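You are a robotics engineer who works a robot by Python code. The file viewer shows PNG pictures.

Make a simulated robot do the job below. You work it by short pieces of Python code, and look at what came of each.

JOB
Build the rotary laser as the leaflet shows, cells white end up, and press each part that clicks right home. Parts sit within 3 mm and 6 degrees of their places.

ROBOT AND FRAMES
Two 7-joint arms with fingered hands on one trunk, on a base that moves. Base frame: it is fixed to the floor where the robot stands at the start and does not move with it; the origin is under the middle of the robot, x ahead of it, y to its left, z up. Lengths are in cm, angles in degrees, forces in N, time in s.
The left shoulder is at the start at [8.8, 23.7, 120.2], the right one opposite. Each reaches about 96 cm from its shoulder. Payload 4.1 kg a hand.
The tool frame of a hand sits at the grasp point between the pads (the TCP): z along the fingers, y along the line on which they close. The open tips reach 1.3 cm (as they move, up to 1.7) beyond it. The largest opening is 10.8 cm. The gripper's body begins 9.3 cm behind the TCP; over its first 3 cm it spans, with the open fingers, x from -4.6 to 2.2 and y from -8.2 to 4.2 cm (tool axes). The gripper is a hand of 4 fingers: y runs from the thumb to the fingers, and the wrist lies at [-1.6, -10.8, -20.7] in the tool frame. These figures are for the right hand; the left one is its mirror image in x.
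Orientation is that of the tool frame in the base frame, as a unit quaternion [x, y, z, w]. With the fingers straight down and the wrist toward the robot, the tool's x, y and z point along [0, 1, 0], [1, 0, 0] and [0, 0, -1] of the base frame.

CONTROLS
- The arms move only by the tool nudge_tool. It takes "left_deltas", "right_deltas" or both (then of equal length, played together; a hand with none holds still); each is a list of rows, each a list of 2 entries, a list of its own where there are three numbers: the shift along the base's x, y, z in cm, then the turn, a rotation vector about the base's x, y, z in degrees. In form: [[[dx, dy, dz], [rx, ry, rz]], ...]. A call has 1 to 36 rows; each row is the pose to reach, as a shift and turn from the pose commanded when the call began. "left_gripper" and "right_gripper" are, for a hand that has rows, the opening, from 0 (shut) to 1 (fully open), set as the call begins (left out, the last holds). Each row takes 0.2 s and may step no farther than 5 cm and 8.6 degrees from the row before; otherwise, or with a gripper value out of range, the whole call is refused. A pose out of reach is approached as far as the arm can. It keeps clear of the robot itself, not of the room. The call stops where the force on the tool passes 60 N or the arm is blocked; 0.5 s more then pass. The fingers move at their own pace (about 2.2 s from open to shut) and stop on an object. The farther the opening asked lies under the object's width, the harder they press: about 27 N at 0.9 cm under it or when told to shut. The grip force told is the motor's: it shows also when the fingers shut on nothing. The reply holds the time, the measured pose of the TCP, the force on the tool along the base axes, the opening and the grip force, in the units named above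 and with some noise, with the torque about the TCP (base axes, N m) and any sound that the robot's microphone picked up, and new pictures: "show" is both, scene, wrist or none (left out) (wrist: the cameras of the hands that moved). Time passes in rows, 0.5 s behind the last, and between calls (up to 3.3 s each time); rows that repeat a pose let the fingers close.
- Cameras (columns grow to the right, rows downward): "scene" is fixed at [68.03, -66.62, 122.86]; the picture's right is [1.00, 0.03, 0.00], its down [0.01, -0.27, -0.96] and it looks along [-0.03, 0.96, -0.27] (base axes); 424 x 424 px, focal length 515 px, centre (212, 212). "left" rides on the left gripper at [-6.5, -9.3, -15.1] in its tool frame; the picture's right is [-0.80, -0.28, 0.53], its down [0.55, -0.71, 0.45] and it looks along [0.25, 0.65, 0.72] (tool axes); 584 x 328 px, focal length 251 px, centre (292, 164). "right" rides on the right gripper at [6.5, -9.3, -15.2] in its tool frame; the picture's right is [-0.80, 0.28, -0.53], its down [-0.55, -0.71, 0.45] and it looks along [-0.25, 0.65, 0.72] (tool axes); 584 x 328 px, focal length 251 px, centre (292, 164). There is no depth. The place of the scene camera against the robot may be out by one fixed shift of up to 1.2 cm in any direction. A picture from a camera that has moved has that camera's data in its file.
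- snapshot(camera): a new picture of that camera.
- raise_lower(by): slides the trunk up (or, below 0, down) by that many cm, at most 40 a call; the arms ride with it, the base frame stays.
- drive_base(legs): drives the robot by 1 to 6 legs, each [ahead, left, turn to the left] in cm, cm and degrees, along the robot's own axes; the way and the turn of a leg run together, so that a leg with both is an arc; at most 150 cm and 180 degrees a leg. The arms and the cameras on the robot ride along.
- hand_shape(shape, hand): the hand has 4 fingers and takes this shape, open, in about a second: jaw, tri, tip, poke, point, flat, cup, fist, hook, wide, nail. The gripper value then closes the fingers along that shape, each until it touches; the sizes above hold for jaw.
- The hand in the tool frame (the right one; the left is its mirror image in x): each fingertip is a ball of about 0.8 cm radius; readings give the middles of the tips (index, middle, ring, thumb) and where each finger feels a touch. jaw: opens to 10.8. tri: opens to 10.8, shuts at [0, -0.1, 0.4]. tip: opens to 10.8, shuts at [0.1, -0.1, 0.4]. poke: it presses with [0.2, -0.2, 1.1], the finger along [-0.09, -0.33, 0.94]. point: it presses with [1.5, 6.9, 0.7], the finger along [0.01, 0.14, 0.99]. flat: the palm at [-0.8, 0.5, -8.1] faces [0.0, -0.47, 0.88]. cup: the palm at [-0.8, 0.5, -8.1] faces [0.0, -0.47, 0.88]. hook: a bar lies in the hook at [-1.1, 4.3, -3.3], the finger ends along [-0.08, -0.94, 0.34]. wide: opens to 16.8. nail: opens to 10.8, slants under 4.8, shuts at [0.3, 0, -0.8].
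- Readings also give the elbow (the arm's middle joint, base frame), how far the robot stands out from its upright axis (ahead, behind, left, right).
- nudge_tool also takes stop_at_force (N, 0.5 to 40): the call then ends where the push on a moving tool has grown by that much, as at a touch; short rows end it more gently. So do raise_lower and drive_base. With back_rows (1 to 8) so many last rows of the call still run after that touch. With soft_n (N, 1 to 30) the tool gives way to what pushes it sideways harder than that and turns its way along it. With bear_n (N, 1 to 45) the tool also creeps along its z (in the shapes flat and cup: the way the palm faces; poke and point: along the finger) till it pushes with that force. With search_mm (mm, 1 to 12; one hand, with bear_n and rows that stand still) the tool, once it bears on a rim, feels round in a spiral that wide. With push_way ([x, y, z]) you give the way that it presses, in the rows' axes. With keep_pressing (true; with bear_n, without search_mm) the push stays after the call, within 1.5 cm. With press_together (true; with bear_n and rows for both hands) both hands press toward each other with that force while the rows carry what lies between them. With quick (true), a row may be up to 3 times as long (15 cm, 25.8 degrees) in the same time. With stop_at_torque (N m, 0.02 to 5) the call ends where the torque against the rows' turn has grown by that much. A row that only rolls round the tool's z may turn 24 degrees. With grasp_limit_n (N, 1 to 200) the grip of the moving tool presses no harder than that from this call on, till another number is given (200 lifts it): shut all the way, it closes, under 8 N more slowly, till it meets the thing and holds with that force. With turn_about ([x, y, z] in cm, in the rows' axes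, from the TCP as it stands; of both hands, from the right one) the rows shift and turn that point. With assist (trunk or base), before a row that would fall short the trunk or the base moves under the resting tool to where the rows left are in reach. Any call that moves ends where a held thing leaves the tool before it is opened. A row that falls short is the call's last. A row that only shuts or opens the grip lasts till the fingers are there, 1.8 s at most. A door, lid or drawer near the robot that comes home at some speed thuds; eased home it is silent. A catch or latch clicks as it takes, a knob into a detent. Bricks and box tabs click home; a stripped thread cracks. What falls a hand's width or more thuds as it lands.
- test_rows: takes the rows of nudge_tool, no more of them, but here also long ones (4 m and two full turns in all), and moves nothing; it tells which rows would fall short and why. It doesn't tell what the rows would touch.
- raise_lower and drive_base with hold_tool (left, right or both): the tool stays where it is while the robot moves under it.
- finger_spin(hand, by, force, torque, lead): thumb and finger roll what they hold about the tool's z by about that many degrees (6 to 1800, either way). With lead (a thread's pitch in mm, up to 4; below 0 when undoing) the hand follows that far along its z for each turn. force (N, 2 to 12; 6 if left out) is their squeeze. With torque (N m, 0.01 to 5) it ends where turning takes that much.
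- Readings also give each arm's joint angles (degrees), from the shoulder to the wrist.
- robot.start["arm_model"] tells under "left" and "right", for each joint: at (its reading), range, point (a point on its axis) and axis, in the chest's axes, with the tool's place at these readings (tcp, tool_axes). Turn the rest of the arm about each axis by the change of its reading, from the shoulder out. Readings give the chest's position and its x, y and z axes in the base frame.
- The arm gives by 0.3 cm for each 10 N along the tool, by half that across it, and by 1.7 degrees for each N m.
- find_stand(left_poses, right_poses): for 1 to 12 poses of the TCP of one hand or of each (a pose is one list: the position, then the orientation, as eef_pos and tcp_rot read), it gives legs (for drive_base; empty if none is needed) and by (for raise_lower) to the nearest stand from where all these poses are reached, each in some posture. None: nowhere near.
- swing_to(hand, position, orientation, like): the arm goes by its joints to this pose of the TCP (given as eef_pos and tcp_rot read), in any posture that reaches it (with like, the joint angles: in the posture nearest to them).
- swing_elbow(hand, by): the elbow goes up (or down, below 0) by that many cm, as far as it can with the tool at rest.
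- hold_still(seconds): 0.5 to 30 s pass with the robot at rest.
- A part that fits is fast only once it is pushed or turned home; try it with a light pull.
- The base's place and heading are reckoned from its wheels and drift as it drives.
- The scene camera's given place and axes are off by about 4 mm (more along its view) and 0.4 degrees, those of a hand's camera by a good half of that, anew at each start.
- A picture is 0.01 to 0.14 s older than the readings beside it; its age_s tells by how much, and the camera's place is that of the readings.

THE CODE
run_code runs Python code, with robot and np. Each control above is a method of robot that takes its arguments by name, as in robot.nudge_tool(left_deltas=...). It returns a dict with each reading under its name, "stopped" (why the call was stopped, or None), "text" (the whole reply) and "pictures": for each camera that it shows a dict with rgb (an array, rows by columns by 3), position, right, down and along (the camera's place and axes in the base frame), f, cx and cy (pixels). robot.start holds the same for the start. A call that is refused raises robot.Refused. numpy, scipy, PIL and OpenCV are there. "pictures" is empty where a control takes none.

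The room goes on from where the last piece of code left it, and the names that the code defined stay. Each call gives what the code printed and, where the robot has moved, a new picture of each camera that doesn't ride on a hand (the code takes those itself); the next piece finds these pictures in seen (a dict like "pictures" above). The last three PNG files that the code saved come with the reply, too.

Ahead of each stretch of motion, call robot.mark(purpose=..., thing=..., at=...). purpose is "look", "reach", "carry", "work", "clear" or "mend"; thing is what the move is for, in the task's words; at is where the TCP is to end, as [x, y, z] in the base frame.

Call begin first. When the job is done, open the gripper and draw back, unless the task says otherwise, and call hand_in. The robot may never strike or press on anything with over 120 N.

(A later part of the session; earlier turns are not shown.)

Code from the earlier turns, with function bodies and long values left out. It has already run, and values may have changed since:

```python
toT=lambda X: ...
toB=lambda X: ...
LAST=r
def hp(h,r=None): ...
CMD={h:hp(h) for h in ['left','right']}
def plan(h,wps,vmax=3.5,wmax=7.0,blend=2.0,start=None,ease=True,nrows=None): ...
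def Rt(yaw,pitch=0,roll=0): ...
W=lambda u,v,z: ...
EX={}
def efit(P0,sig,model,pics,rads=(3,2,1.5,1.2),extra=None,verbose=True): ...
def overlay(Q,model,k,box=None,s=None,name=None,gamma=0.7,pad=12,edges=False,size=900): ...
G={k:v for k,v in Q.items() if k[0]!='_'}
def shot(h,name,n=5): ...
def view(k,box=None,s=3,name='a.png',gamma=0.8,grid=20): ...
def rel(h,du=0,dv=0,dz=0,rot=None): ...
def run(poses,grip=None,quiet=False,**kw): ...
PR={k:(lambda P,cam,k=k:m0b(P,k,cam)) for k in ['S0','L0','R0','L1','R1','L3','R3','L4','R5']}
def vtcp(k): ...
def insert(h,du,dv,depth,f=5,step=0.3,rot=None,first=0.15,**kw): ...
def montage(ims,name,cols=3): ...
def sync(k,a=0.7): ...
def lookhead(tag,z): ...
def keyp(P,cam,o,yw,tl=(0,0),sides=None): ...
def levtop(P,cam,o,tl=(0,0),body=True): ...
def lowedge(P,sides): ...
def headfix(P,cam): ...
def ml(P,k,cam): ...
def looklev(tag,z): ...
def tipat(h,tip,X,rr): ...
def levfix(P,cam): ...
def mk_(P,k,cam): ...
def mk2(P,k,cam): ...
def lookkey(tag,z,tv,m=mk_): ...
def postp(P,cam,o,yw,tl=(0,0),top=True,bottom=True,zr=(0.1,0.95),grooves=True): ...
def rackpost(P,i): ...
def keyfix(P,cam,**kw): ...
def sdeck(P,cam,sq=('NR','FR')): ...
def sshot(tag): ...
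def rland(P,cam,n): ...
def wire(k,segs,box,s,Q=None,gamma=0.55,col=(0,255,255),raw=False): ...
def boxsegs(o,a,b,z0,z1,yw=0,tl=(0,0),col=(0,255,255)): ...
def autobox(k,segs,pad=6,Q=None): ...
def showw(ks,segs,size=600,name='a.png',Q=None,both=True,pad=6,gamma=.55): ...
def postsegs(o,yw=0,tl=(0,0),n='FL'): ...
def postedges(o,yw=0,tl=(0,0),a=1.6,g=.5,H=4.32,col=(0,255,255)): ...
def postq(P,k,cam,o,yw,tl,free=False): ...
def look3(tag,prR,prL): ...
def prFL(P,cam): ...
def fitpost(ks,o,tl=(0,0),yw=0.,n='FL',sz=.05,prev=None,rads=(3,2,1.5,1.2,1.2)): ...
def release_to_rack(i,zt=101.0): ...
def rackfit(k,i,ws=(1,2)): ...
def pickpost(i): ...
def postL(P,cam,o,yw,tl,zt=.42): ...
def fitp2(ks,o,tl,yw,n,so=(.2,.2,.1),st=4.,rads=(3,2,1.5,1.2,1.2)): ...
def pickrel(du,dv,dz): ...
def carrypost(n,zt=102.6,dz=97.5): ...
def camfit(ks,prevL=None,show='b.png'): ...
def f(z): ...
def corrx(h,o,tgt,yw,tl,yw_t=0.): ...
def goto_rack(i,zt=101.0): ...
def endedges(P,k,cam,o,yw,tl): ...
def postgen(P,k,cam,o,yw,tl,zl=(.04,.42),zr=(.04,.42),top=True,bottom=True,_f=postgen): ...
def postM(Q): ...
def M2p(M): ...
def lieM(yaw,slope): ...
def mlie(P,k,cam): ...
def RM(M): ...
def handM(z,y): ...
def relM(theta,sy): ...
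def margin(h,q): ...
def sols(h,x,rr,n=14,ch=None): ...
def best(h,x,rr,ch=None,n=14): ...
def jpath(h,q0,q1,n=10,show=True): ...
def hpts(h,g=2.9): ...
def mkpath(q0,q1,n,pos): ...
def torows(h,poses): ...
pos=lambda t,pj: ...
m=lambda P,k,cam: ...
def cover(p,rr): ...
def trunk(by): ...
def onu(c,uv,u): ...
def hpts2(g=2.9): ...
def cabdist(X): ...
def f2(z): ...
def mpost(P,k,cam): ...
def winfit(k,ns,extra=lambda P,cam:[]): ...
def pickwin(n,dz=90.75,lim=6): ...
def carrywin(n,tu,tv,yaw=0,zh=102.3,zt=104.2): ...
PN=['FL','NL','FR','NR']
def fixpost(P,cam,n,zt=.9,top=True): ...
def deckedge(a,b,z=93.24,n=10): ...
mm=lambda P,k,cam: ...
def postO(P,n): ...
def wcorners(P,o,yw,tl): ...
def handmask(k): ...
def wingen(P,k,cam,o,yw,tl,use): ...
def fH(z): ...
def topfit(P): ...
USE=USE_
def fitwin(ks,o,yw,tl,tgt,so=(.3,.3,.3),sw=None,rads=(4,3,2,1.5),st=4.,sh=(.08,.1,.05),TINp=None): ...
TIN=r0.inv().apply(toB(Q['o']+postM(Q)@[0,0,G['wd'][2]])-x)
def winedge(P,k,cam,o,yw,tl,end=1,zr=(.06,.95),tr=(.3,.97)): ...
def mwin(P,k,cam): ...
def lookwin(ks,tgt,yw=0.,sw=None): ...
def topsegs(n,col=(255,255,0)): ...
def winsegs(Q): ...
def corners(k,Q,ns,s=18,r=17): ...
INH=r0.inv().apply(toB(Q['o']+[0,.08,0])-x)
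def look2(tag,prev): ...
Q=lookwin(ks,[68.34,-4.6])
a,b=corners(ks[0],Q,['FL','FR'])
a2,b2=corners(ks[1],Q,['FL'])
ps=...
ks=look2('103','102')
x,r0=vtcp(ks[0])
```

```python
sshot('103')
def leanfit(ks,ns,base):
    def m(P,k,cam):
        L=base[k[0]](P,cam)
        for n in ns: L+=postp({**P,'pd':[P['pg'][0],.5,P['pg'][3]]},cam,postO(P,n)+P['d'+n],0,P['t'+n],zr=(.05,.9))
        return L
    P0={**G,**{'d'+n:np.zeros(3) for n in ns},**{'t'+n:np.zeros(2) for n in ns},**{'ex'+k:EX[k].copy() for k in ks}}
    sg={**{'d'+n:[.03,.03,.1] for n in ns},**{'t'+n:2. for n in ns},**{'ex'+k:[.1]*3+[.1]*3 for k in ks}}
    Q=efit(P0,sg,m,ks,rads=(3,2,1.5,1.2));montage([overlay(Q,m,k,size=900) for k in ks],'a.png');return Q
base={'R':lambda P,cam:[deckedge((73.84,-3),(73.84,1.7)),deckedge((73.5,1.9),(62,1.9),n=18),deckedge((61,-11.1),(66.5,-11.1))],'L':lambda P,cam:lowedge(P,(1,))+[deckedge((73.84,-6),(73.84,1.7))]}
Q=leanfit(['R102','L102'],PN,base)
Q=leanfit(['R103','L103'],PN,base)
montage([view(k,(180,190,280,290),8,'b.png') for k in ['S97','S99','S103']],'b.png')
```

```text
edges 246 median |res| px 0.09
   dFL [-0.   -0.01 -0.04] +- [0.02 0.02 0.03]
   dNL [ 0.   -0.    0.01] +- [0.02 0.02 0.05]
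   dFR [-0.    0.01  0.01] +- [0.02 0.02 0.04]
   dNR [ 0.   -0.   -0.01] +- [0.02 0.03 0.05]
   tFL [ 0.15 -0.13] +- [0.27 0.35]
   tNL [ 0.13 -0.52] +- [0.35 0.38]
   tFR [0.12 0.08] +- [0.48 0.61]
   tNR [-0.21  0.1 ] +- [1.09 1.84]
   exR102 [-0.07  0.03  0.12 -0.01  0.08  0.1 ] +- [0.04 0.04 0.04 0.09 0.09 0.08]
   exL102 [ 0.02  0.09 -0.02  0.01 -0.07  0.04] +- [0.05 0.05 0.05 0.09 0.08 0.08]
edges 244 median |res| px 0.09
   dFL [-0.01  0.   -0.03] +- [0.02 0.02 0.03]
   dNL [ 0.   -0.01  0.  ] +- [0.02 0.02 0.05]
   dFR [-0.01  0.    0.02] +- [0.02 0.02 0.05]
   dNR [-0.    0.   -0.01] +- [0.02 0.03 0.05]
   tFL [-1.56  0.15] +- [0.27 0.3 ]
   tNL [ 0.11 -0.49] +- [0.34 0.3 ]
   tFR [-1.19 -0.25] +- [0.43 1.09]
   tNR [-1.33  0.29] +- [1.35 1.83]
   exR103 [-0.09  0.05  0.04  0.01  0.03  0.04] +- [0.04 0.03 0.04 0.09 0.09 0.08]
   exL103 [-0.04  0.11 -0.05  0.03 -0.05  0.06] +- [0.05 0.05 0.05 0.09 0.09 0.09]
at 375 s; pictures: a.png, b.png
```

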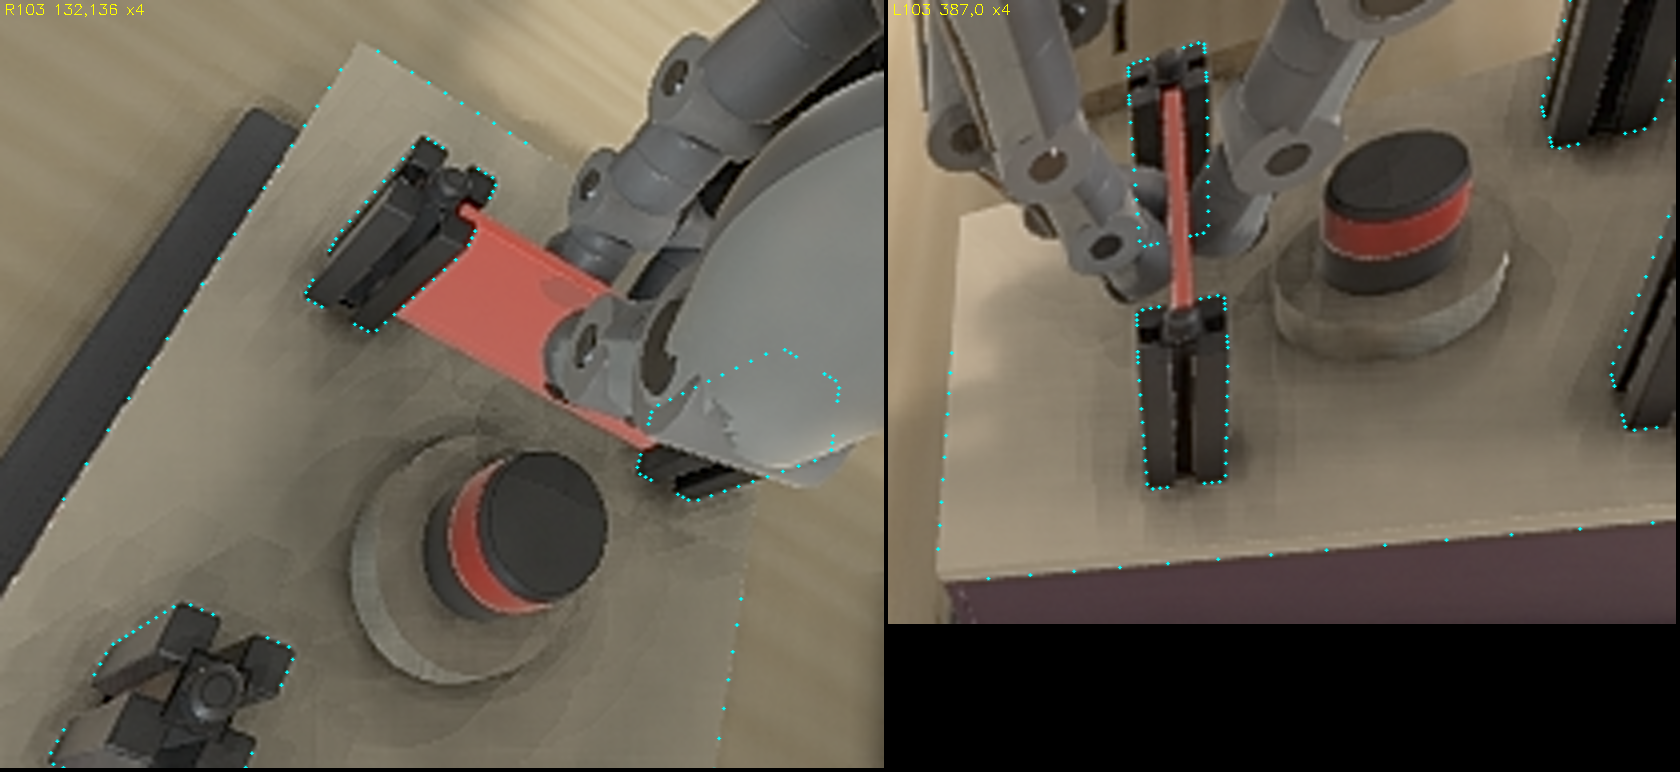

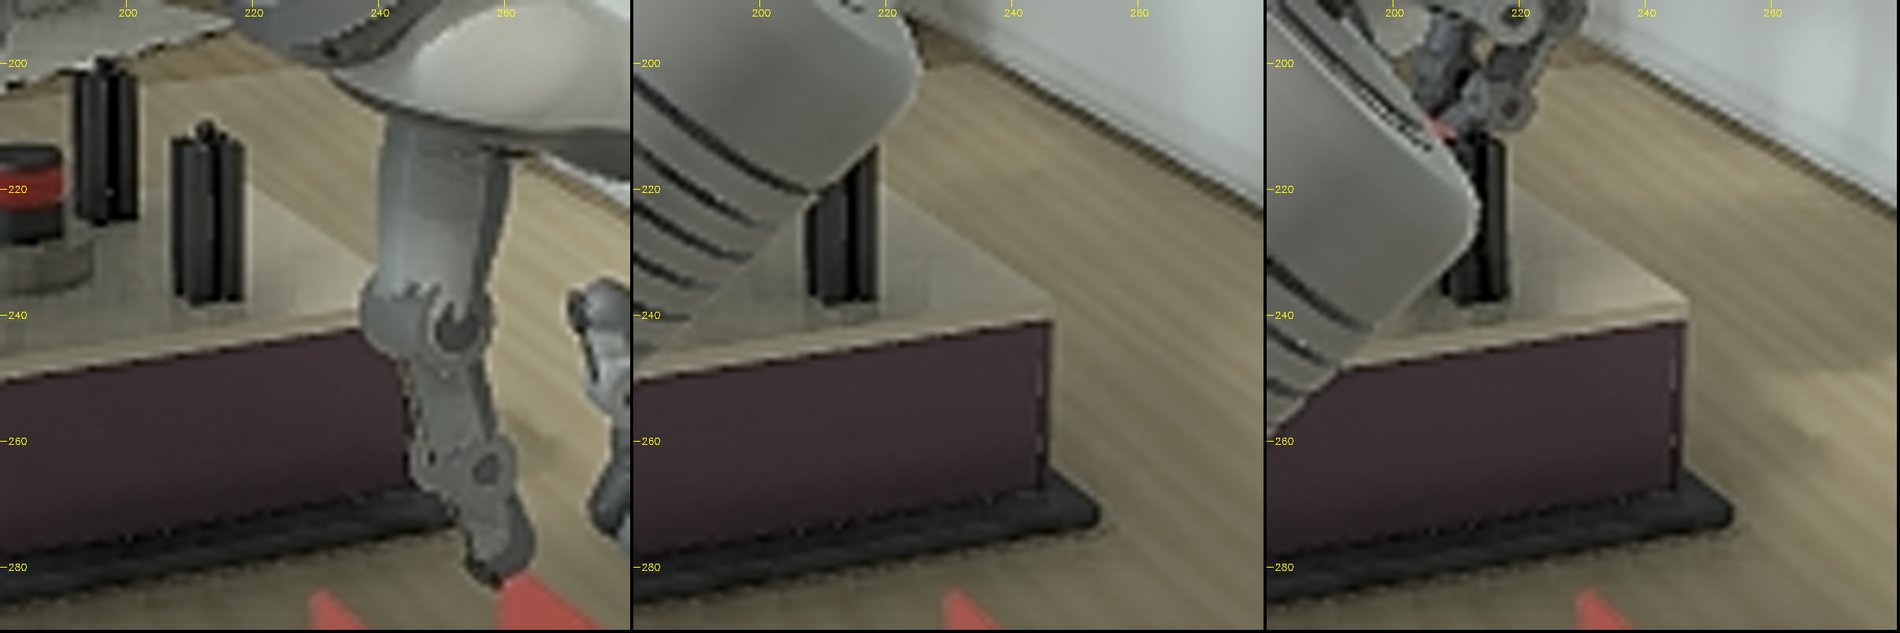

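```python
sync('R103',1.0)
robot.mark(purpose="clear",thing="a red window",at=W(68.4,-4.6,100.5).tolist())
r=run({'right':[rel('right',.1,0,0)]*2},grip={'right':.12})
assert not any(LAST.get('right_touch') or [])
robot.mark(purpose="mend",thing="the far-left post",at=W(67.55,-1.57,99.8).tolist())
c,cr=CMD['right'];cT=toT(c)
r=run({'right':plan('right',[(toB(cT+[0,0,2.2]),cr,1.2),(W(68.2,-4,100.9),Rt(0),1.5)],blend=1)})
r=run({'right':plan('right',[(W(67.55,-1.57,100.7),Rt(0))],nrows=4)},grip={'right':0.},grasp_limit_n=10);print(LAST['right_fingertips'])
ks=look2('104','103');Q=leanfit(ks,PN,base)
```

```text
sync right [ 0.12 -0.1  -0.12] [-0.1  -0.08  0.1 ]
t=376.7 right T[68.14 -4.52 97.47] cmd[68.38 -4.66 97.41] yaw -1.7 z[ 0.05  0.   -1.  ] F[-0.4  -0.15 -0.4 ] tq[-0.03  0.03  0.  ] gap 1.1 gf 0.0 q[42, 14, -68, 111, 4, -103, 82] el[ 49. -38. 107.]
t=378.0 right T[ 67.9   -3.96 101.  ] cmd[ 68.2  -4.  100.9] yaw 0.2 z[ 0.    0.01 -1.  ] F[0.36 0.06 0.2 ] tq[0.02 0.02 0.01] gap 1.1 gf 0.1 q[44, 12, -64, 114, 9, -107, 78] el[ 51. -36. 108.]
t=379.2 right T[ 67.5   -1.34 100.72] cmd[ 67.55  -1.57 100.7 ] yaw -0.1 z[ 0.  0. -1.] F[-0.31  0.03  0.8 ] tq[0.   0.01 0.02] gap 0.0 gf 10.4 q[50, 13, -70, 112, 14, -106, 87] el[ 53. -35. 111.]
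[[0.96, 0.6, 0.54], [-0.96, 0.27, 0.32], [-2.71, -0.61, -6.34], [0.16, -0.42, 0.3]]
edges 226 median |res| px 0.23
   exR104 [-0.05  0.04  0.07 -0.04  0.01  0.06] +- [0.04 0.04 0.04 0.09 0.1  0.08]
   exL104 [-0.09  0.1  -0.1   0.02 -0.05  0.09] +- [0.04 0.05 0.05 0.09 0.09 0.08]
R104 vTCP [ 67.74  -1.53 100.51] [ 0.11 -0.16 -0.08]
L104 vTCP [ 78.69  13.06 102.2 ] [ -0.1   -0.22 -55.12]
edges 247 median |res| px 0.15
   dFL [-0.01 -0.01 -0.06] +- [0.02 0.02 0.04]
   dNL [ 0.   -0.01  0.02] +- [0.02 0.02 0.06]
   dFR [-0.01 -0.    0.  ] +- [0.02 0.03 0.04]
   dNR [ 0. -0.  0.] +- [0.02 0.03 0.05]
   tFL [-0.14 -0.14] +- [0.28 0.4 ]
   tNL [ 0.26 -0.58] +- [0.36 0.44]
   tFR [ 0.1  -0.09] +- [0.4  0.71]
   tNR [-0.26 -0.03] +- [1.25 1.86]
   exR104 [-0.06  0.06  0.1  -0.03  0.04  0.09] +- [0.04 0.04 0.05 0.09 0.09 0.08]
   exL104 [-0.04  0.08 -0.04  0.01 -0.03  0.09] +- [0.05 0.05 0.05 0.09 0.09 0.08]
at 379 s; pictures: scene, a.png
```

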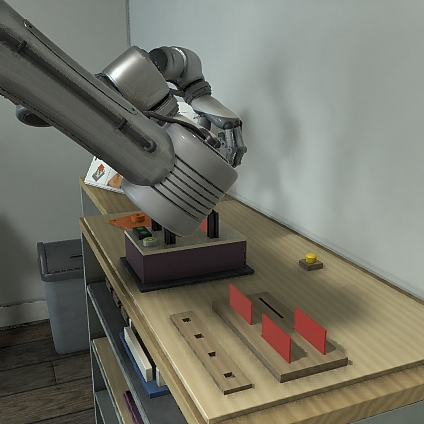

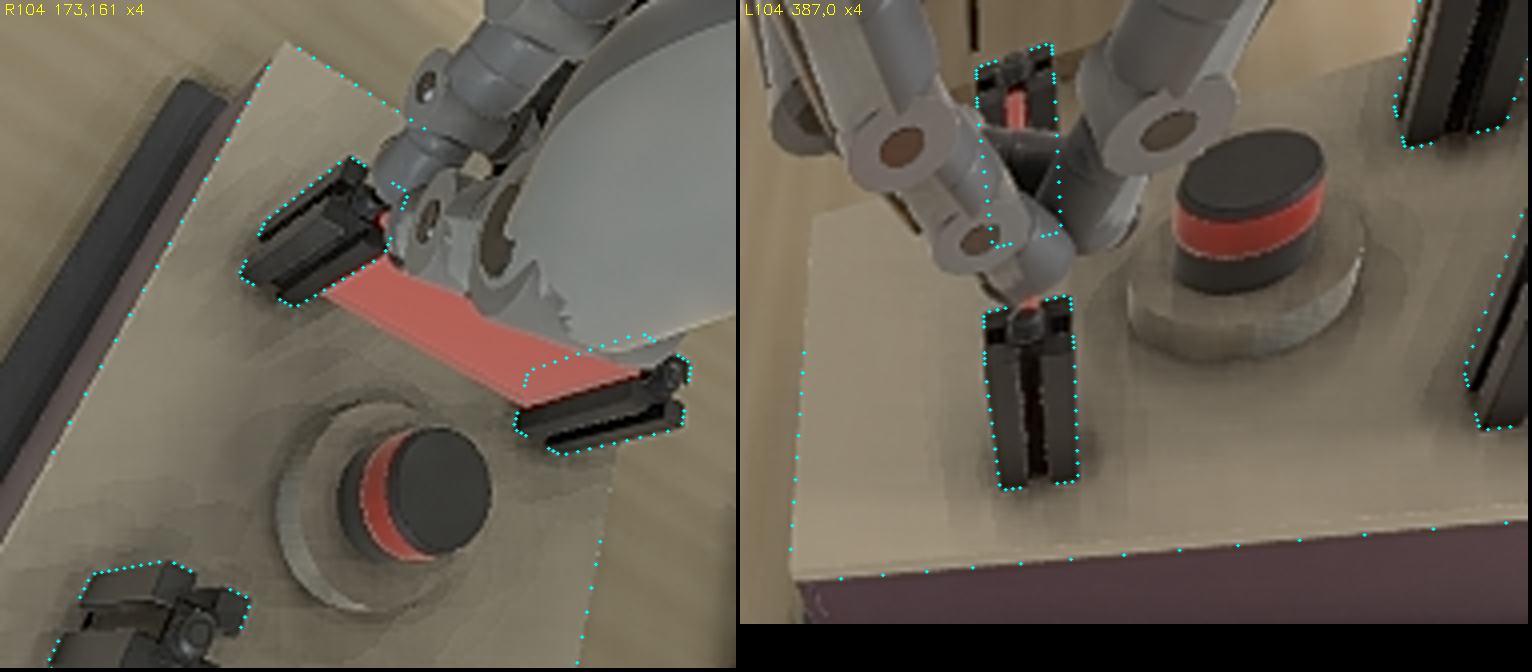

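```python
shot('right','R105');shot('left','L105');sshot('105')
view('R105',(0,0,584,328),s=3,name='a.png');view('L105',(0,0,584,328),s=3,name='b.png');view('S105',(0,0,424,424),s=3,name='c.png')
print(LAST['text'])
print({k:v for k,v in G.items() if not k.startswith('ex')})
print(USE, INH, TIN)
```

```text
t: 379.2
left_eef_pos: [66.48, 43.96, 102.02]
left_tcp_rot: [0.87, 0.493, -0.001, 0.001]
left_force: [-0.4, -0.2, -0.2]
left_torque: [0.0, 0.01, 0.02]
left_finger_gap: 3.02
left_grip_force: 0.1
left_shape: tri
left_fingertips: [[-0.89, 2.2, 0.46], [0.99, 2.32, 0.36], [2.71, -0.87, -6.01], [0.1, -2.38, 0.31]]
left_joint angles: [33.9, 49.0, -29.4, 108.4, 68.0, -70.3, -9.6]
left_elbow: [24.44, 53.78, 115.4]
right_eef_pos: [62.21, 26.23, 100.72]
right_tcp_rot: [0.545, 0.838, 0.001, -0.001]
right_force: [-0.3, -0.1, 0.8]
right_torque: [0.0, 0.01, 0.02]
right_finger_gap: 0.0
right_grip_force: 10.4
right_shape: tri
right_fingertips: [[0.96, 0.6, 0.54], [-0.96, 0.27, 0.32], [-2.71, -0.61, -6.34], [0.16, -0.42, 0.3]]
right_joint angles: [49.9, 12.6, -69.9, 112.2, 14.1, -106.4, 86.8]
right_elbow: [62.63, -10.73, 110.9]
right joints allow a turn about the tool's z of: [10.0, -270.0]
trunk travel left (down, up): [-85.1, 8.9]
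robot x, y, heading: [17.56, -3.23, 23.4]
stands out: [69.9, 28.9, 58.3, 32.1]
chest position: [18.05, -2.78, 134.41]
chest axes: [[0.9165, 0.3999, -0.0041], [-0.3999, 0.9165, -0.0015], [0.0032, 0.003, 1.0]]
{'box': array([64.33, -4.59,  0.  ]), 'bdim': array([19.02, 12.98, 92.56,  0.4 ]), 'ring': array([ 5.51,  3.01,  0.02, -0.02]), 'rr': array([ 1.33,  1.72,  1.93,  2.32, 89.03]), 'deck': array([86.39,  0.44,  0.04]), 'ddim': array([19.02, 13.04, 87.81,  2.01, 89.03,  0.55]), 'cA': array([ 78.2 , -38.55]), 'cB': array([ 81.47, -23.22]), 'cC': array([ 90.34, -17.17]), 'cD': array([76.55,  7.22]), 'cell': array([ 1.25, 91.46]), 'zt': array(86.72), 'mot': array([ 74.94, -31.62]), 'mdim': array([ 1.89, 91.54,  0.4 , 94.8 ]), 'lev': array([ 68.65, -17.76]), 'ldim': array([ 0.95, 88.12]), 'calS': array([ 0.18,  0.03, -0.26, -0.11,  0.32,  0.36]), 'calL': array([ 0.12, -0.08,  0.  ,  0.07, -0.05, -0.02]), 'calR': array([ 0.03,  0.09, -0.  , -0.04,  0.03, -0.01]), 'pre': array([ 0.01, -0.28, -0.13]), 'zf': array(87.51), 'dh': array([4.01, 1.02]), 'dl': array([-7.3 , -3.4 ,  0.82]), 'dk': array([-7.31,  2.01,  1.46,  4.04]), 'mat': array([21.45, 15.91, 87.34]), 'win': array([ 64.86,  69.87, -27.4 , -37.83,   7.07,  91.15,   0.29]), 'rack': array([ 62.7,  72.5, -22.2,  87.7]), 'dk0': array([64.34, -4.6 , 93.24,  0.03]), 'head': array([55.7 , 12.54]), 'hd': array([1.17, 2.29, 0.98, 2.21]), 'key': array([77.44, 26.19, 88.07]), 'kyw': array(1.29), 'kd': array([2.24, 4.91, 0.83, 1.3 , 0.63]), 'lv': array([0.33, 0.48, 1.2 , 0.93]), 'pd': array([1.61, 0.6 , 4.32]), 'prk': array([ 57.37, -25.15,   5.01,  87.32]), 'keyo': array([57.04, -2.6 , 94.13]), 'pg': array([1.54, 0.41, 0.4 , 4.52]), 'ps': array([ 0.  , -0.  ,  0.01,  0.01,  0.  , -0.01,  0.01, -0.  ]), 'pz': array([0.07]), 'wd':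 array([0.29, 7.07, 4.32])}
{'R': {'top': (0.72, 0.97), 'bot': [(0.03, 0.3), (0.45, 0.97)], 'p': (0.08, 0.92)}, 'L': {'top': [(0.05, 0.25), (0.55, 0.95)], 'bot': (0.15, 0.9), 'p': (0.1, 0.92)}} [ 0.04 -0.21  4.13] [ 0.07  0.02 -0.21]
at 379 s; pictures: a.png, b.png, c.png
```

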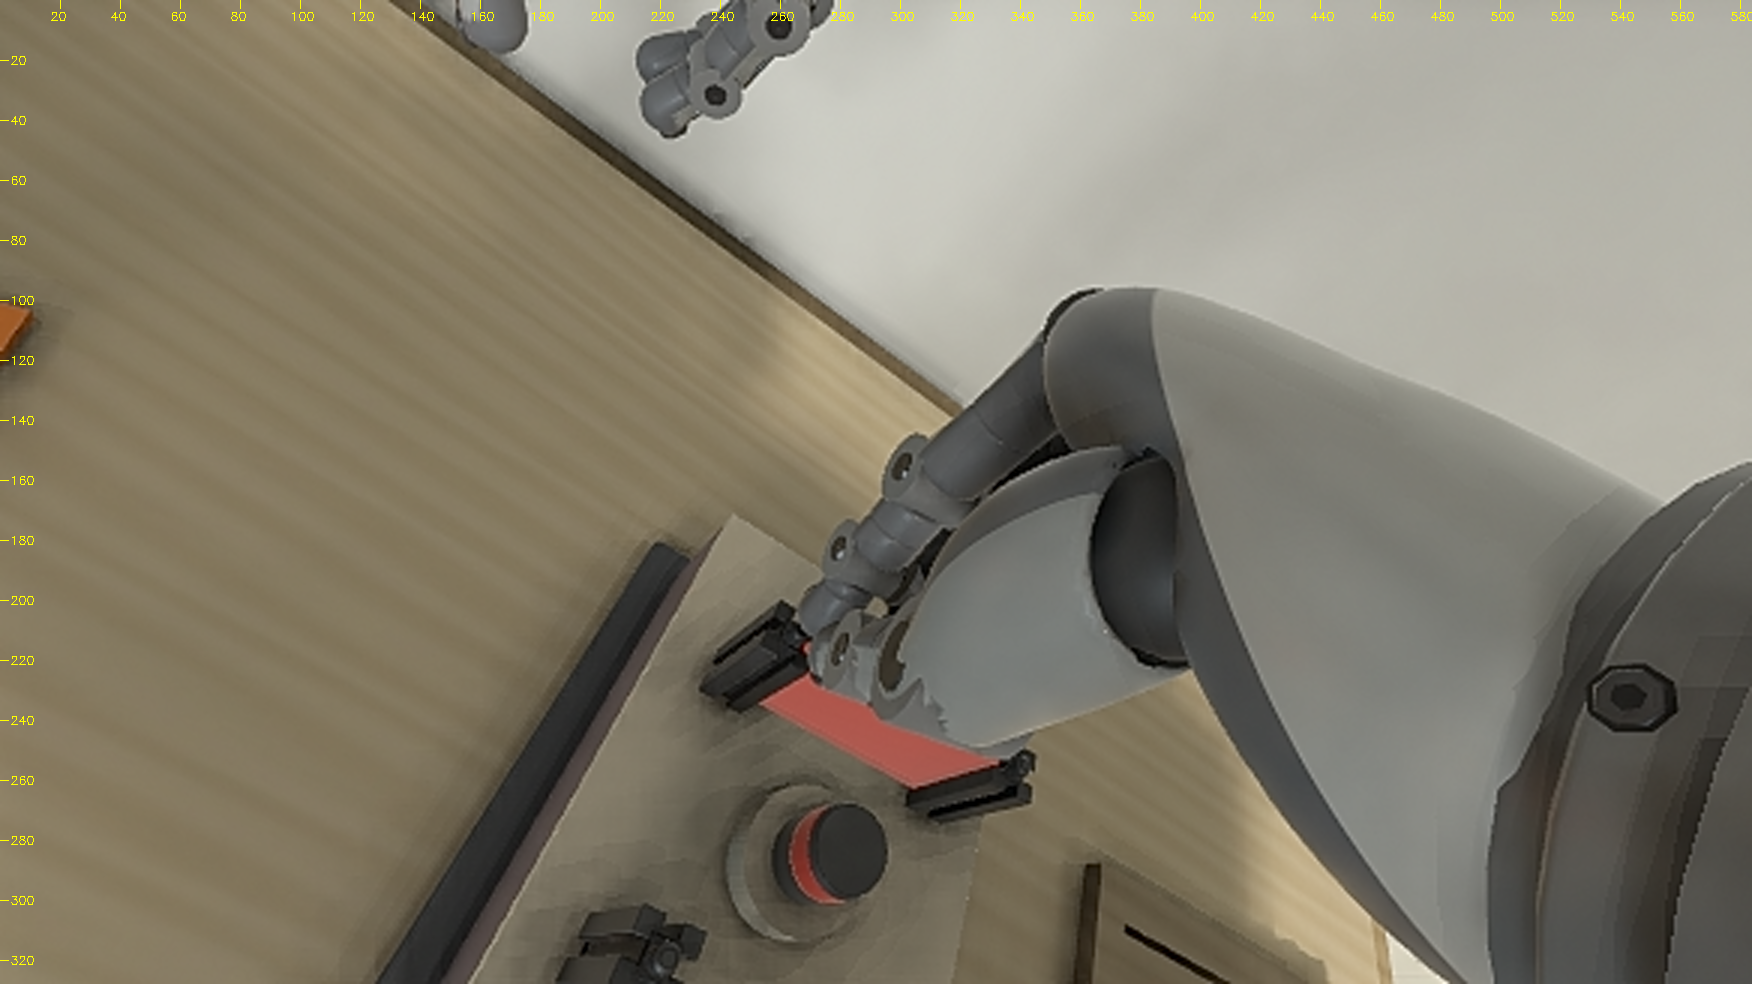

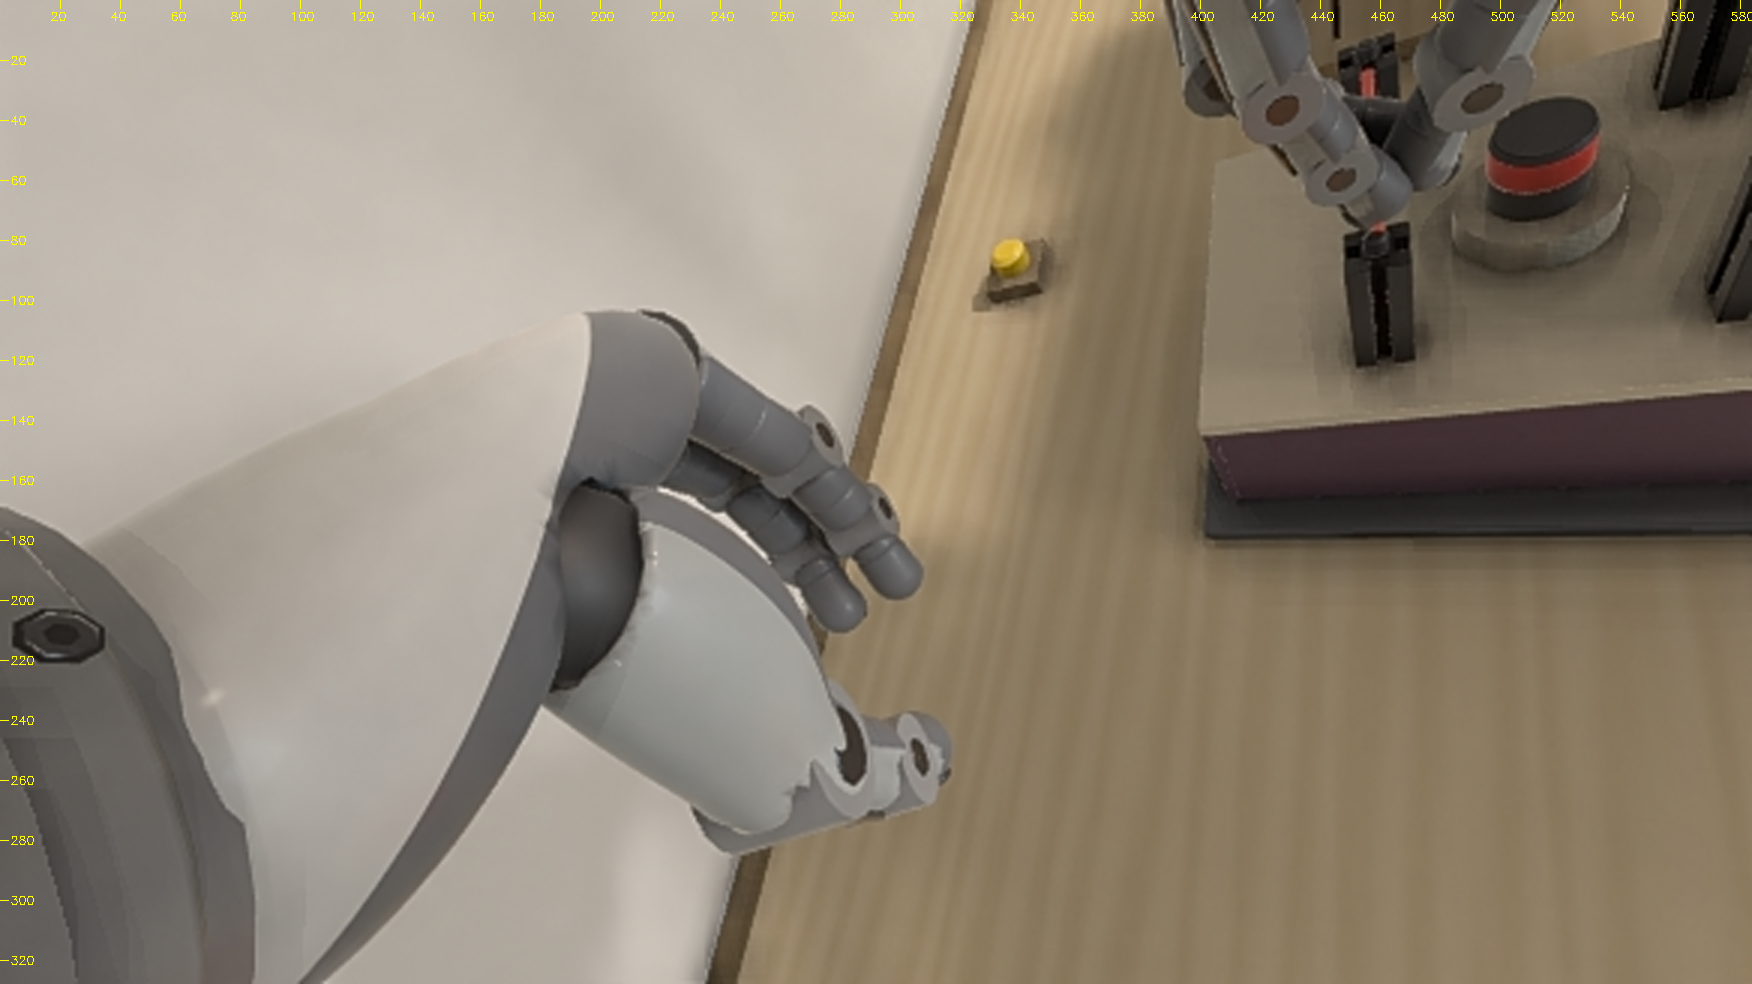

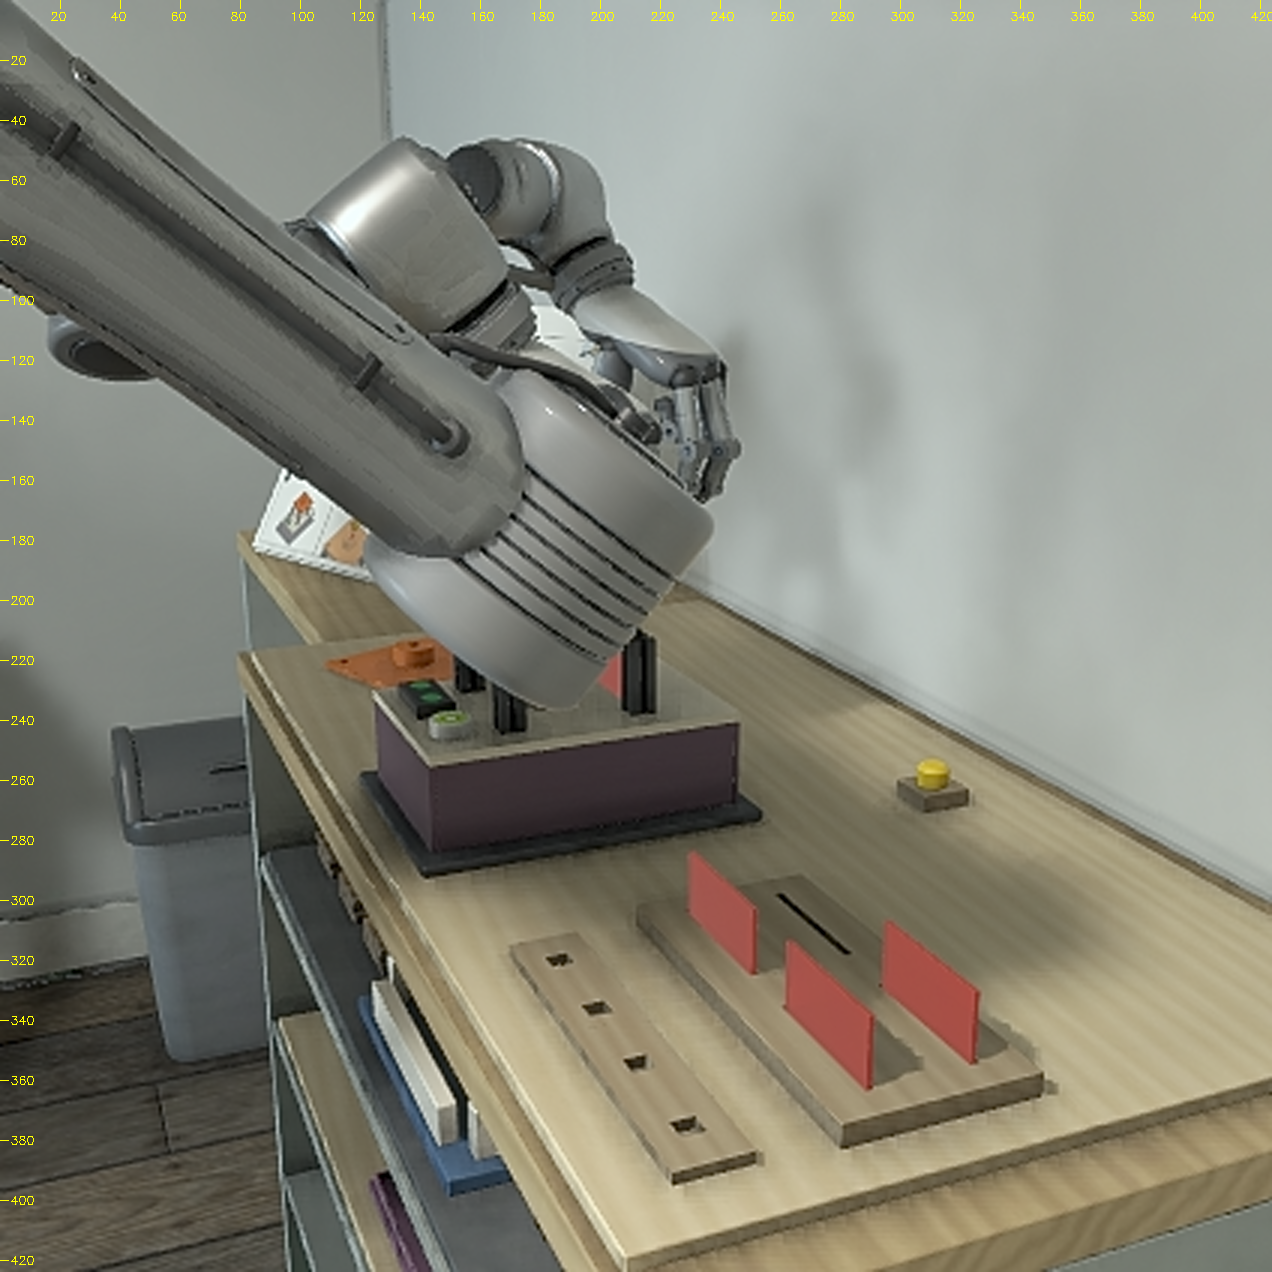

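```python
a=view('R105',(220,170,340,290),s=8,name='a.png',gamma=.6);b=view('L105',(410,10,530,130),s=8,name='b.png',gamma=.6)
print(toT(CMD['right'][0]),toT(hp('right')[0]))
```

```text
[ 67.55  -1.57 100.7 ] [ 67.5   -1.34 100.72]
at 379 s; pictures: a.png, b.png
```

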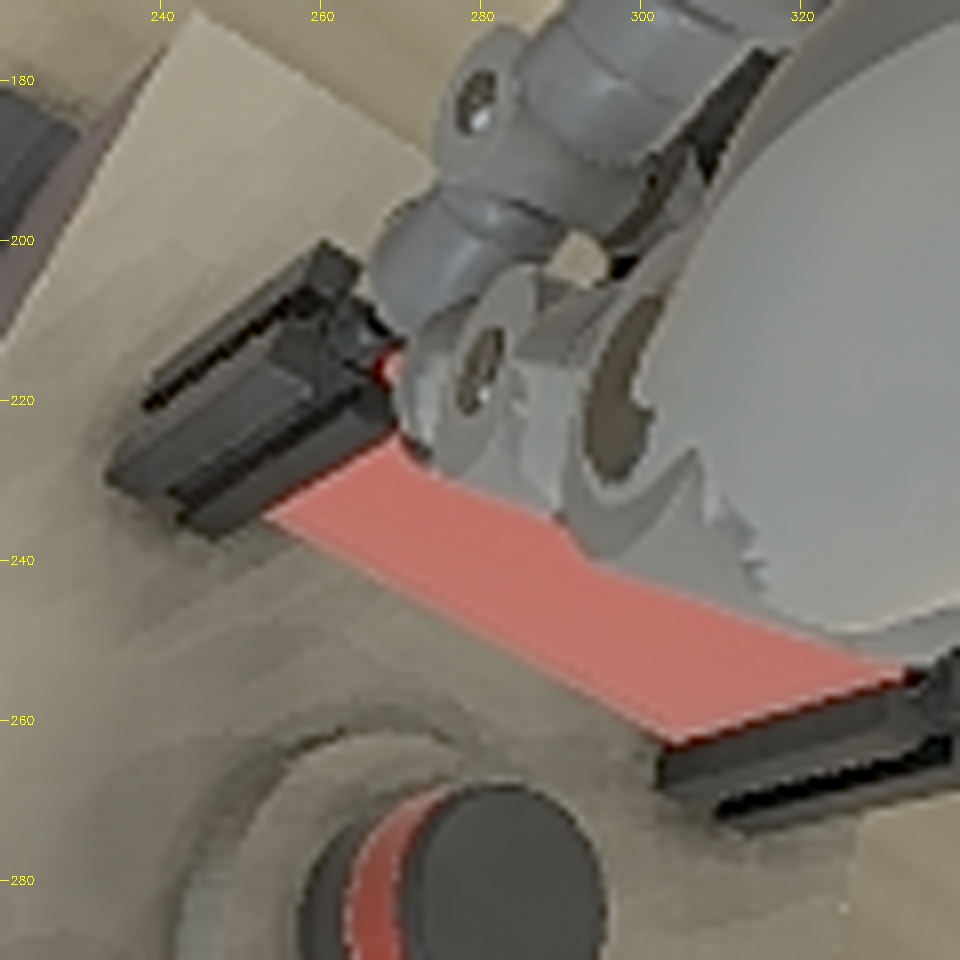

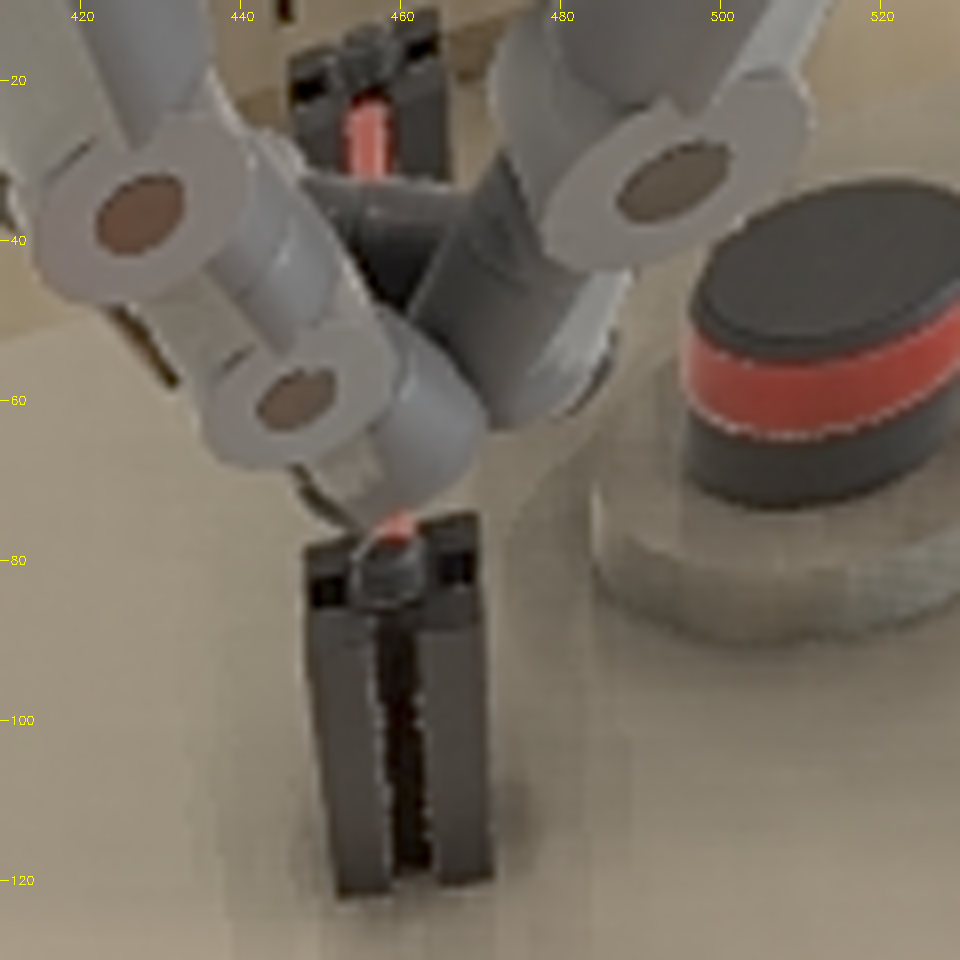

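```python
robot.mark(purpose="mend",thing="far-left post, pressed home again",at=W(67.6,-1.5,99.8).tolist())
ps=[rel('right',0,0,-z) for z in [.2,.4,.55,.65,.73,.8,.86,.92,.98,1.04,1.1]]
r=run({'right':ps},stop_at_force=3.0)
print(r['right_fingertips'])
shot('left','L106');b=view('L106',(410,10,530,130),s=8,name='b.png',gamma=.6)
```

```text
t=381.9 right T[67.38 -1.35 99.91] cmd[67.38 -1.35 99.91] yaw 0.1 z[-0.  0. -1.] F[0.47 0.56 1.  ] tq[ 0.   -0.02  0.01] gap 0.0 gf 10.0 q[49, 13, -70, 112, 13, -106, 87] el[ 53. -35. 110.]
  > heard: snap
  > stopped in row 11 (right hand): the force on the tool changed by as much as was asked; the commanded pose now lies on the row's line, as far along as the tool got
[[1.01, 0.52, 0.52], [-0.99, 0.25, 0.32], [-2.7, -0.47, -6.99], [0.16, -0.42, 0.3]]
at 382 s; pictures: scene, b.png
```

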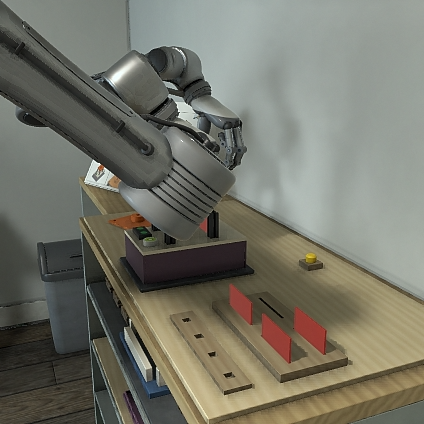

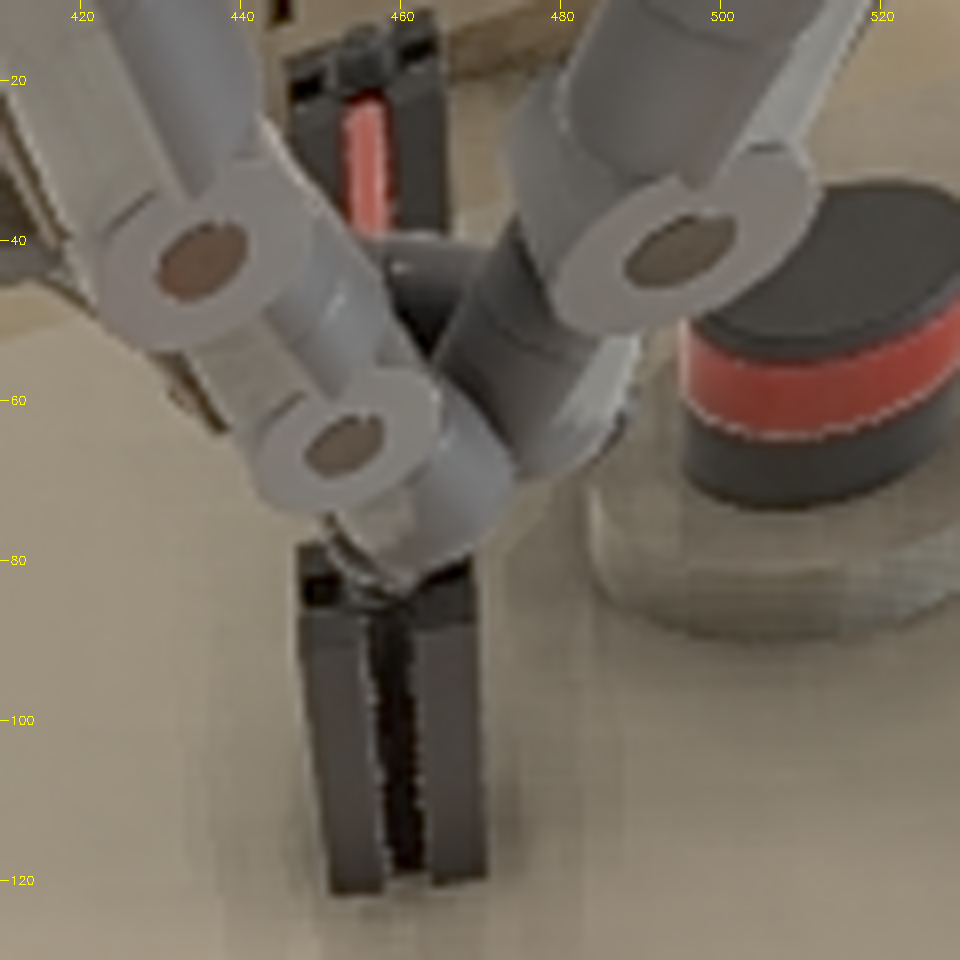

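```python
robot.mark(purpose="mend",thing="far-right post, pressed home again",at=W(67.6,-9.5,99.8).tolist())
c,cr=CMD['right']
wp=[(*rel('right',0,0,1.0),0.8),(*rel('right',0.05,-4,1.6),2.5),(*rel('right',0.1,-8.05,1.3),2.5),(*rel('right',0.1,-8.05,0.6),0.6)]
r=run({'right':plan('right',wp,blend=1.5)})
ks=look2('107','104')
a=view('R107',(220,170,340,290),s=8,name='a.png',gamma=.6);b=view('L107',(410,0,530,120),s=8,name='b.png',gamma=.6);print(LAST['right_fingertips'])
```

```text
t=384.6 right T[ 67.65  -9.5  100.63] cmd[ 67.48  -9.4  100.51] yaw 0.1 z[-0.  0. -1.] F[ 0.48 -0.65  0.2 ] tq[-0.01 -0.01  0.  ] gap 0.0 gf 10.3 q[45, 23, -67, 122, 14, -105, 84] el[ 51. -43. 111.]
edges 244 median |res| px 0.13
   exR107 [ 0.01 -0.03  0.04  0.01  0.02  0.06] +- [0.04 0.03 0.02 0.08 0.09 0.08]
   exL107 [-0.02  0.08 -0.08 -0.02 -0.09  0.06] +- [0.04 0.05 0.04 0.09 0.08 0.07]
R107 vTCP [ 67.73  -9.43 100.46] [ 0.12 -0.15 -0.05]
L107 vTCP [ 78.64  13.05 102.15] [ -0.09  -0.23 -55.06]
[[1.01, 0.52, 0.52], [-0.99, 0.25, 0.32], [-2.7, -0.47, -6.99], [0.16, -0.42, 0.3]]
at 386 s; pictures: scene, a.png, b.png
```

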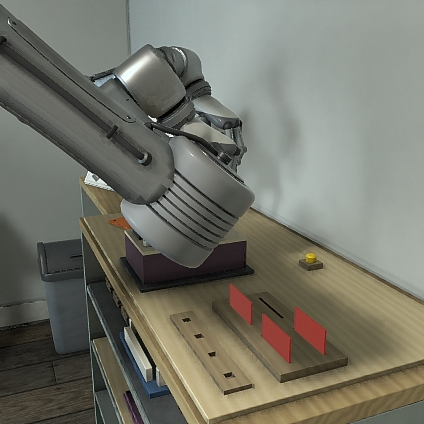

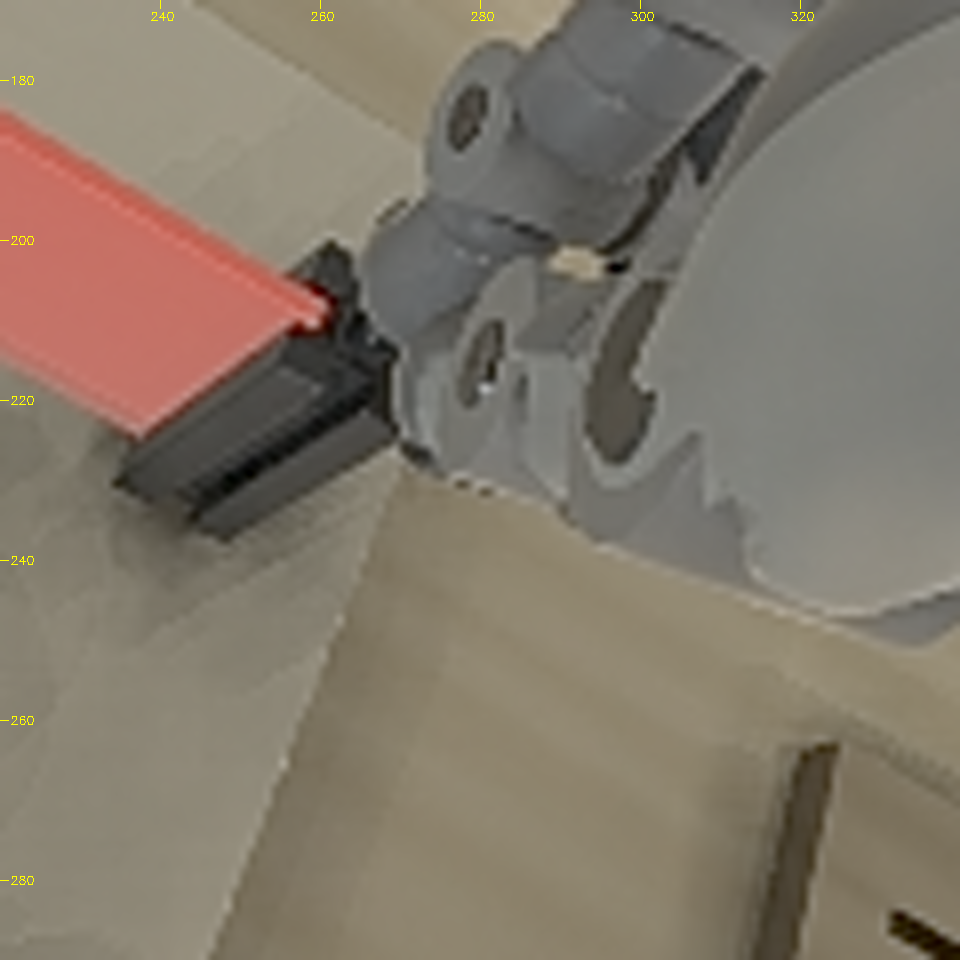

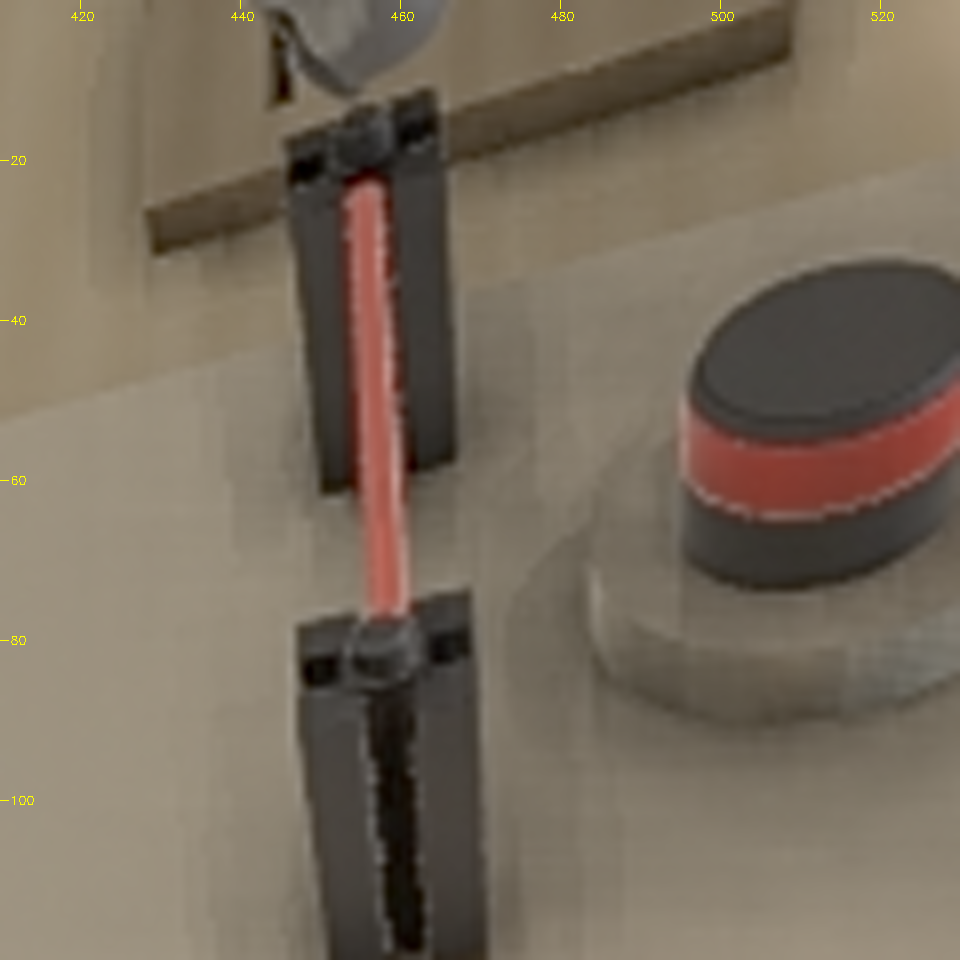

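```python
ps=[rel('right',0,-0.08,-z) for z in [.2,.4,.5,.6,.68,.75,.81,.87,.93,.99,1.05]]
r=run({'right':ps},stop_at_force=3.0)
print(r['right_fingertips'])
shot('left','L108');b=view('L108',(410,0,530,120),s=8,name='b.png',gamma=.6)
```

```text
t=389.7 right T[67.64 -9.58 99.95] cmd[67.64 -9.58 99.95] yaw 0.1 z[-0.  0. -1.] F[0.11 0.5  0.5 ] tq[-0.   -0.01 -0.01] gap 0.0 gf 10.6 q[45, 23, -68, 121, 14, -104, 84] el[ 51. -43. 110.]
  > heard: snap
  > stopped in row 8 (right hand): the force on the tool changed by as much as was asked; the commanded pose now lies on the row's line, as far along as the tool got
[[1.01, 0.52, 0.52], [-0.99, 0.25, 0.32], [-2.7, -0.47, -6.99], [0.16, -0.42, 0.3]]
at 390 s; pictures: scene, b.png
```

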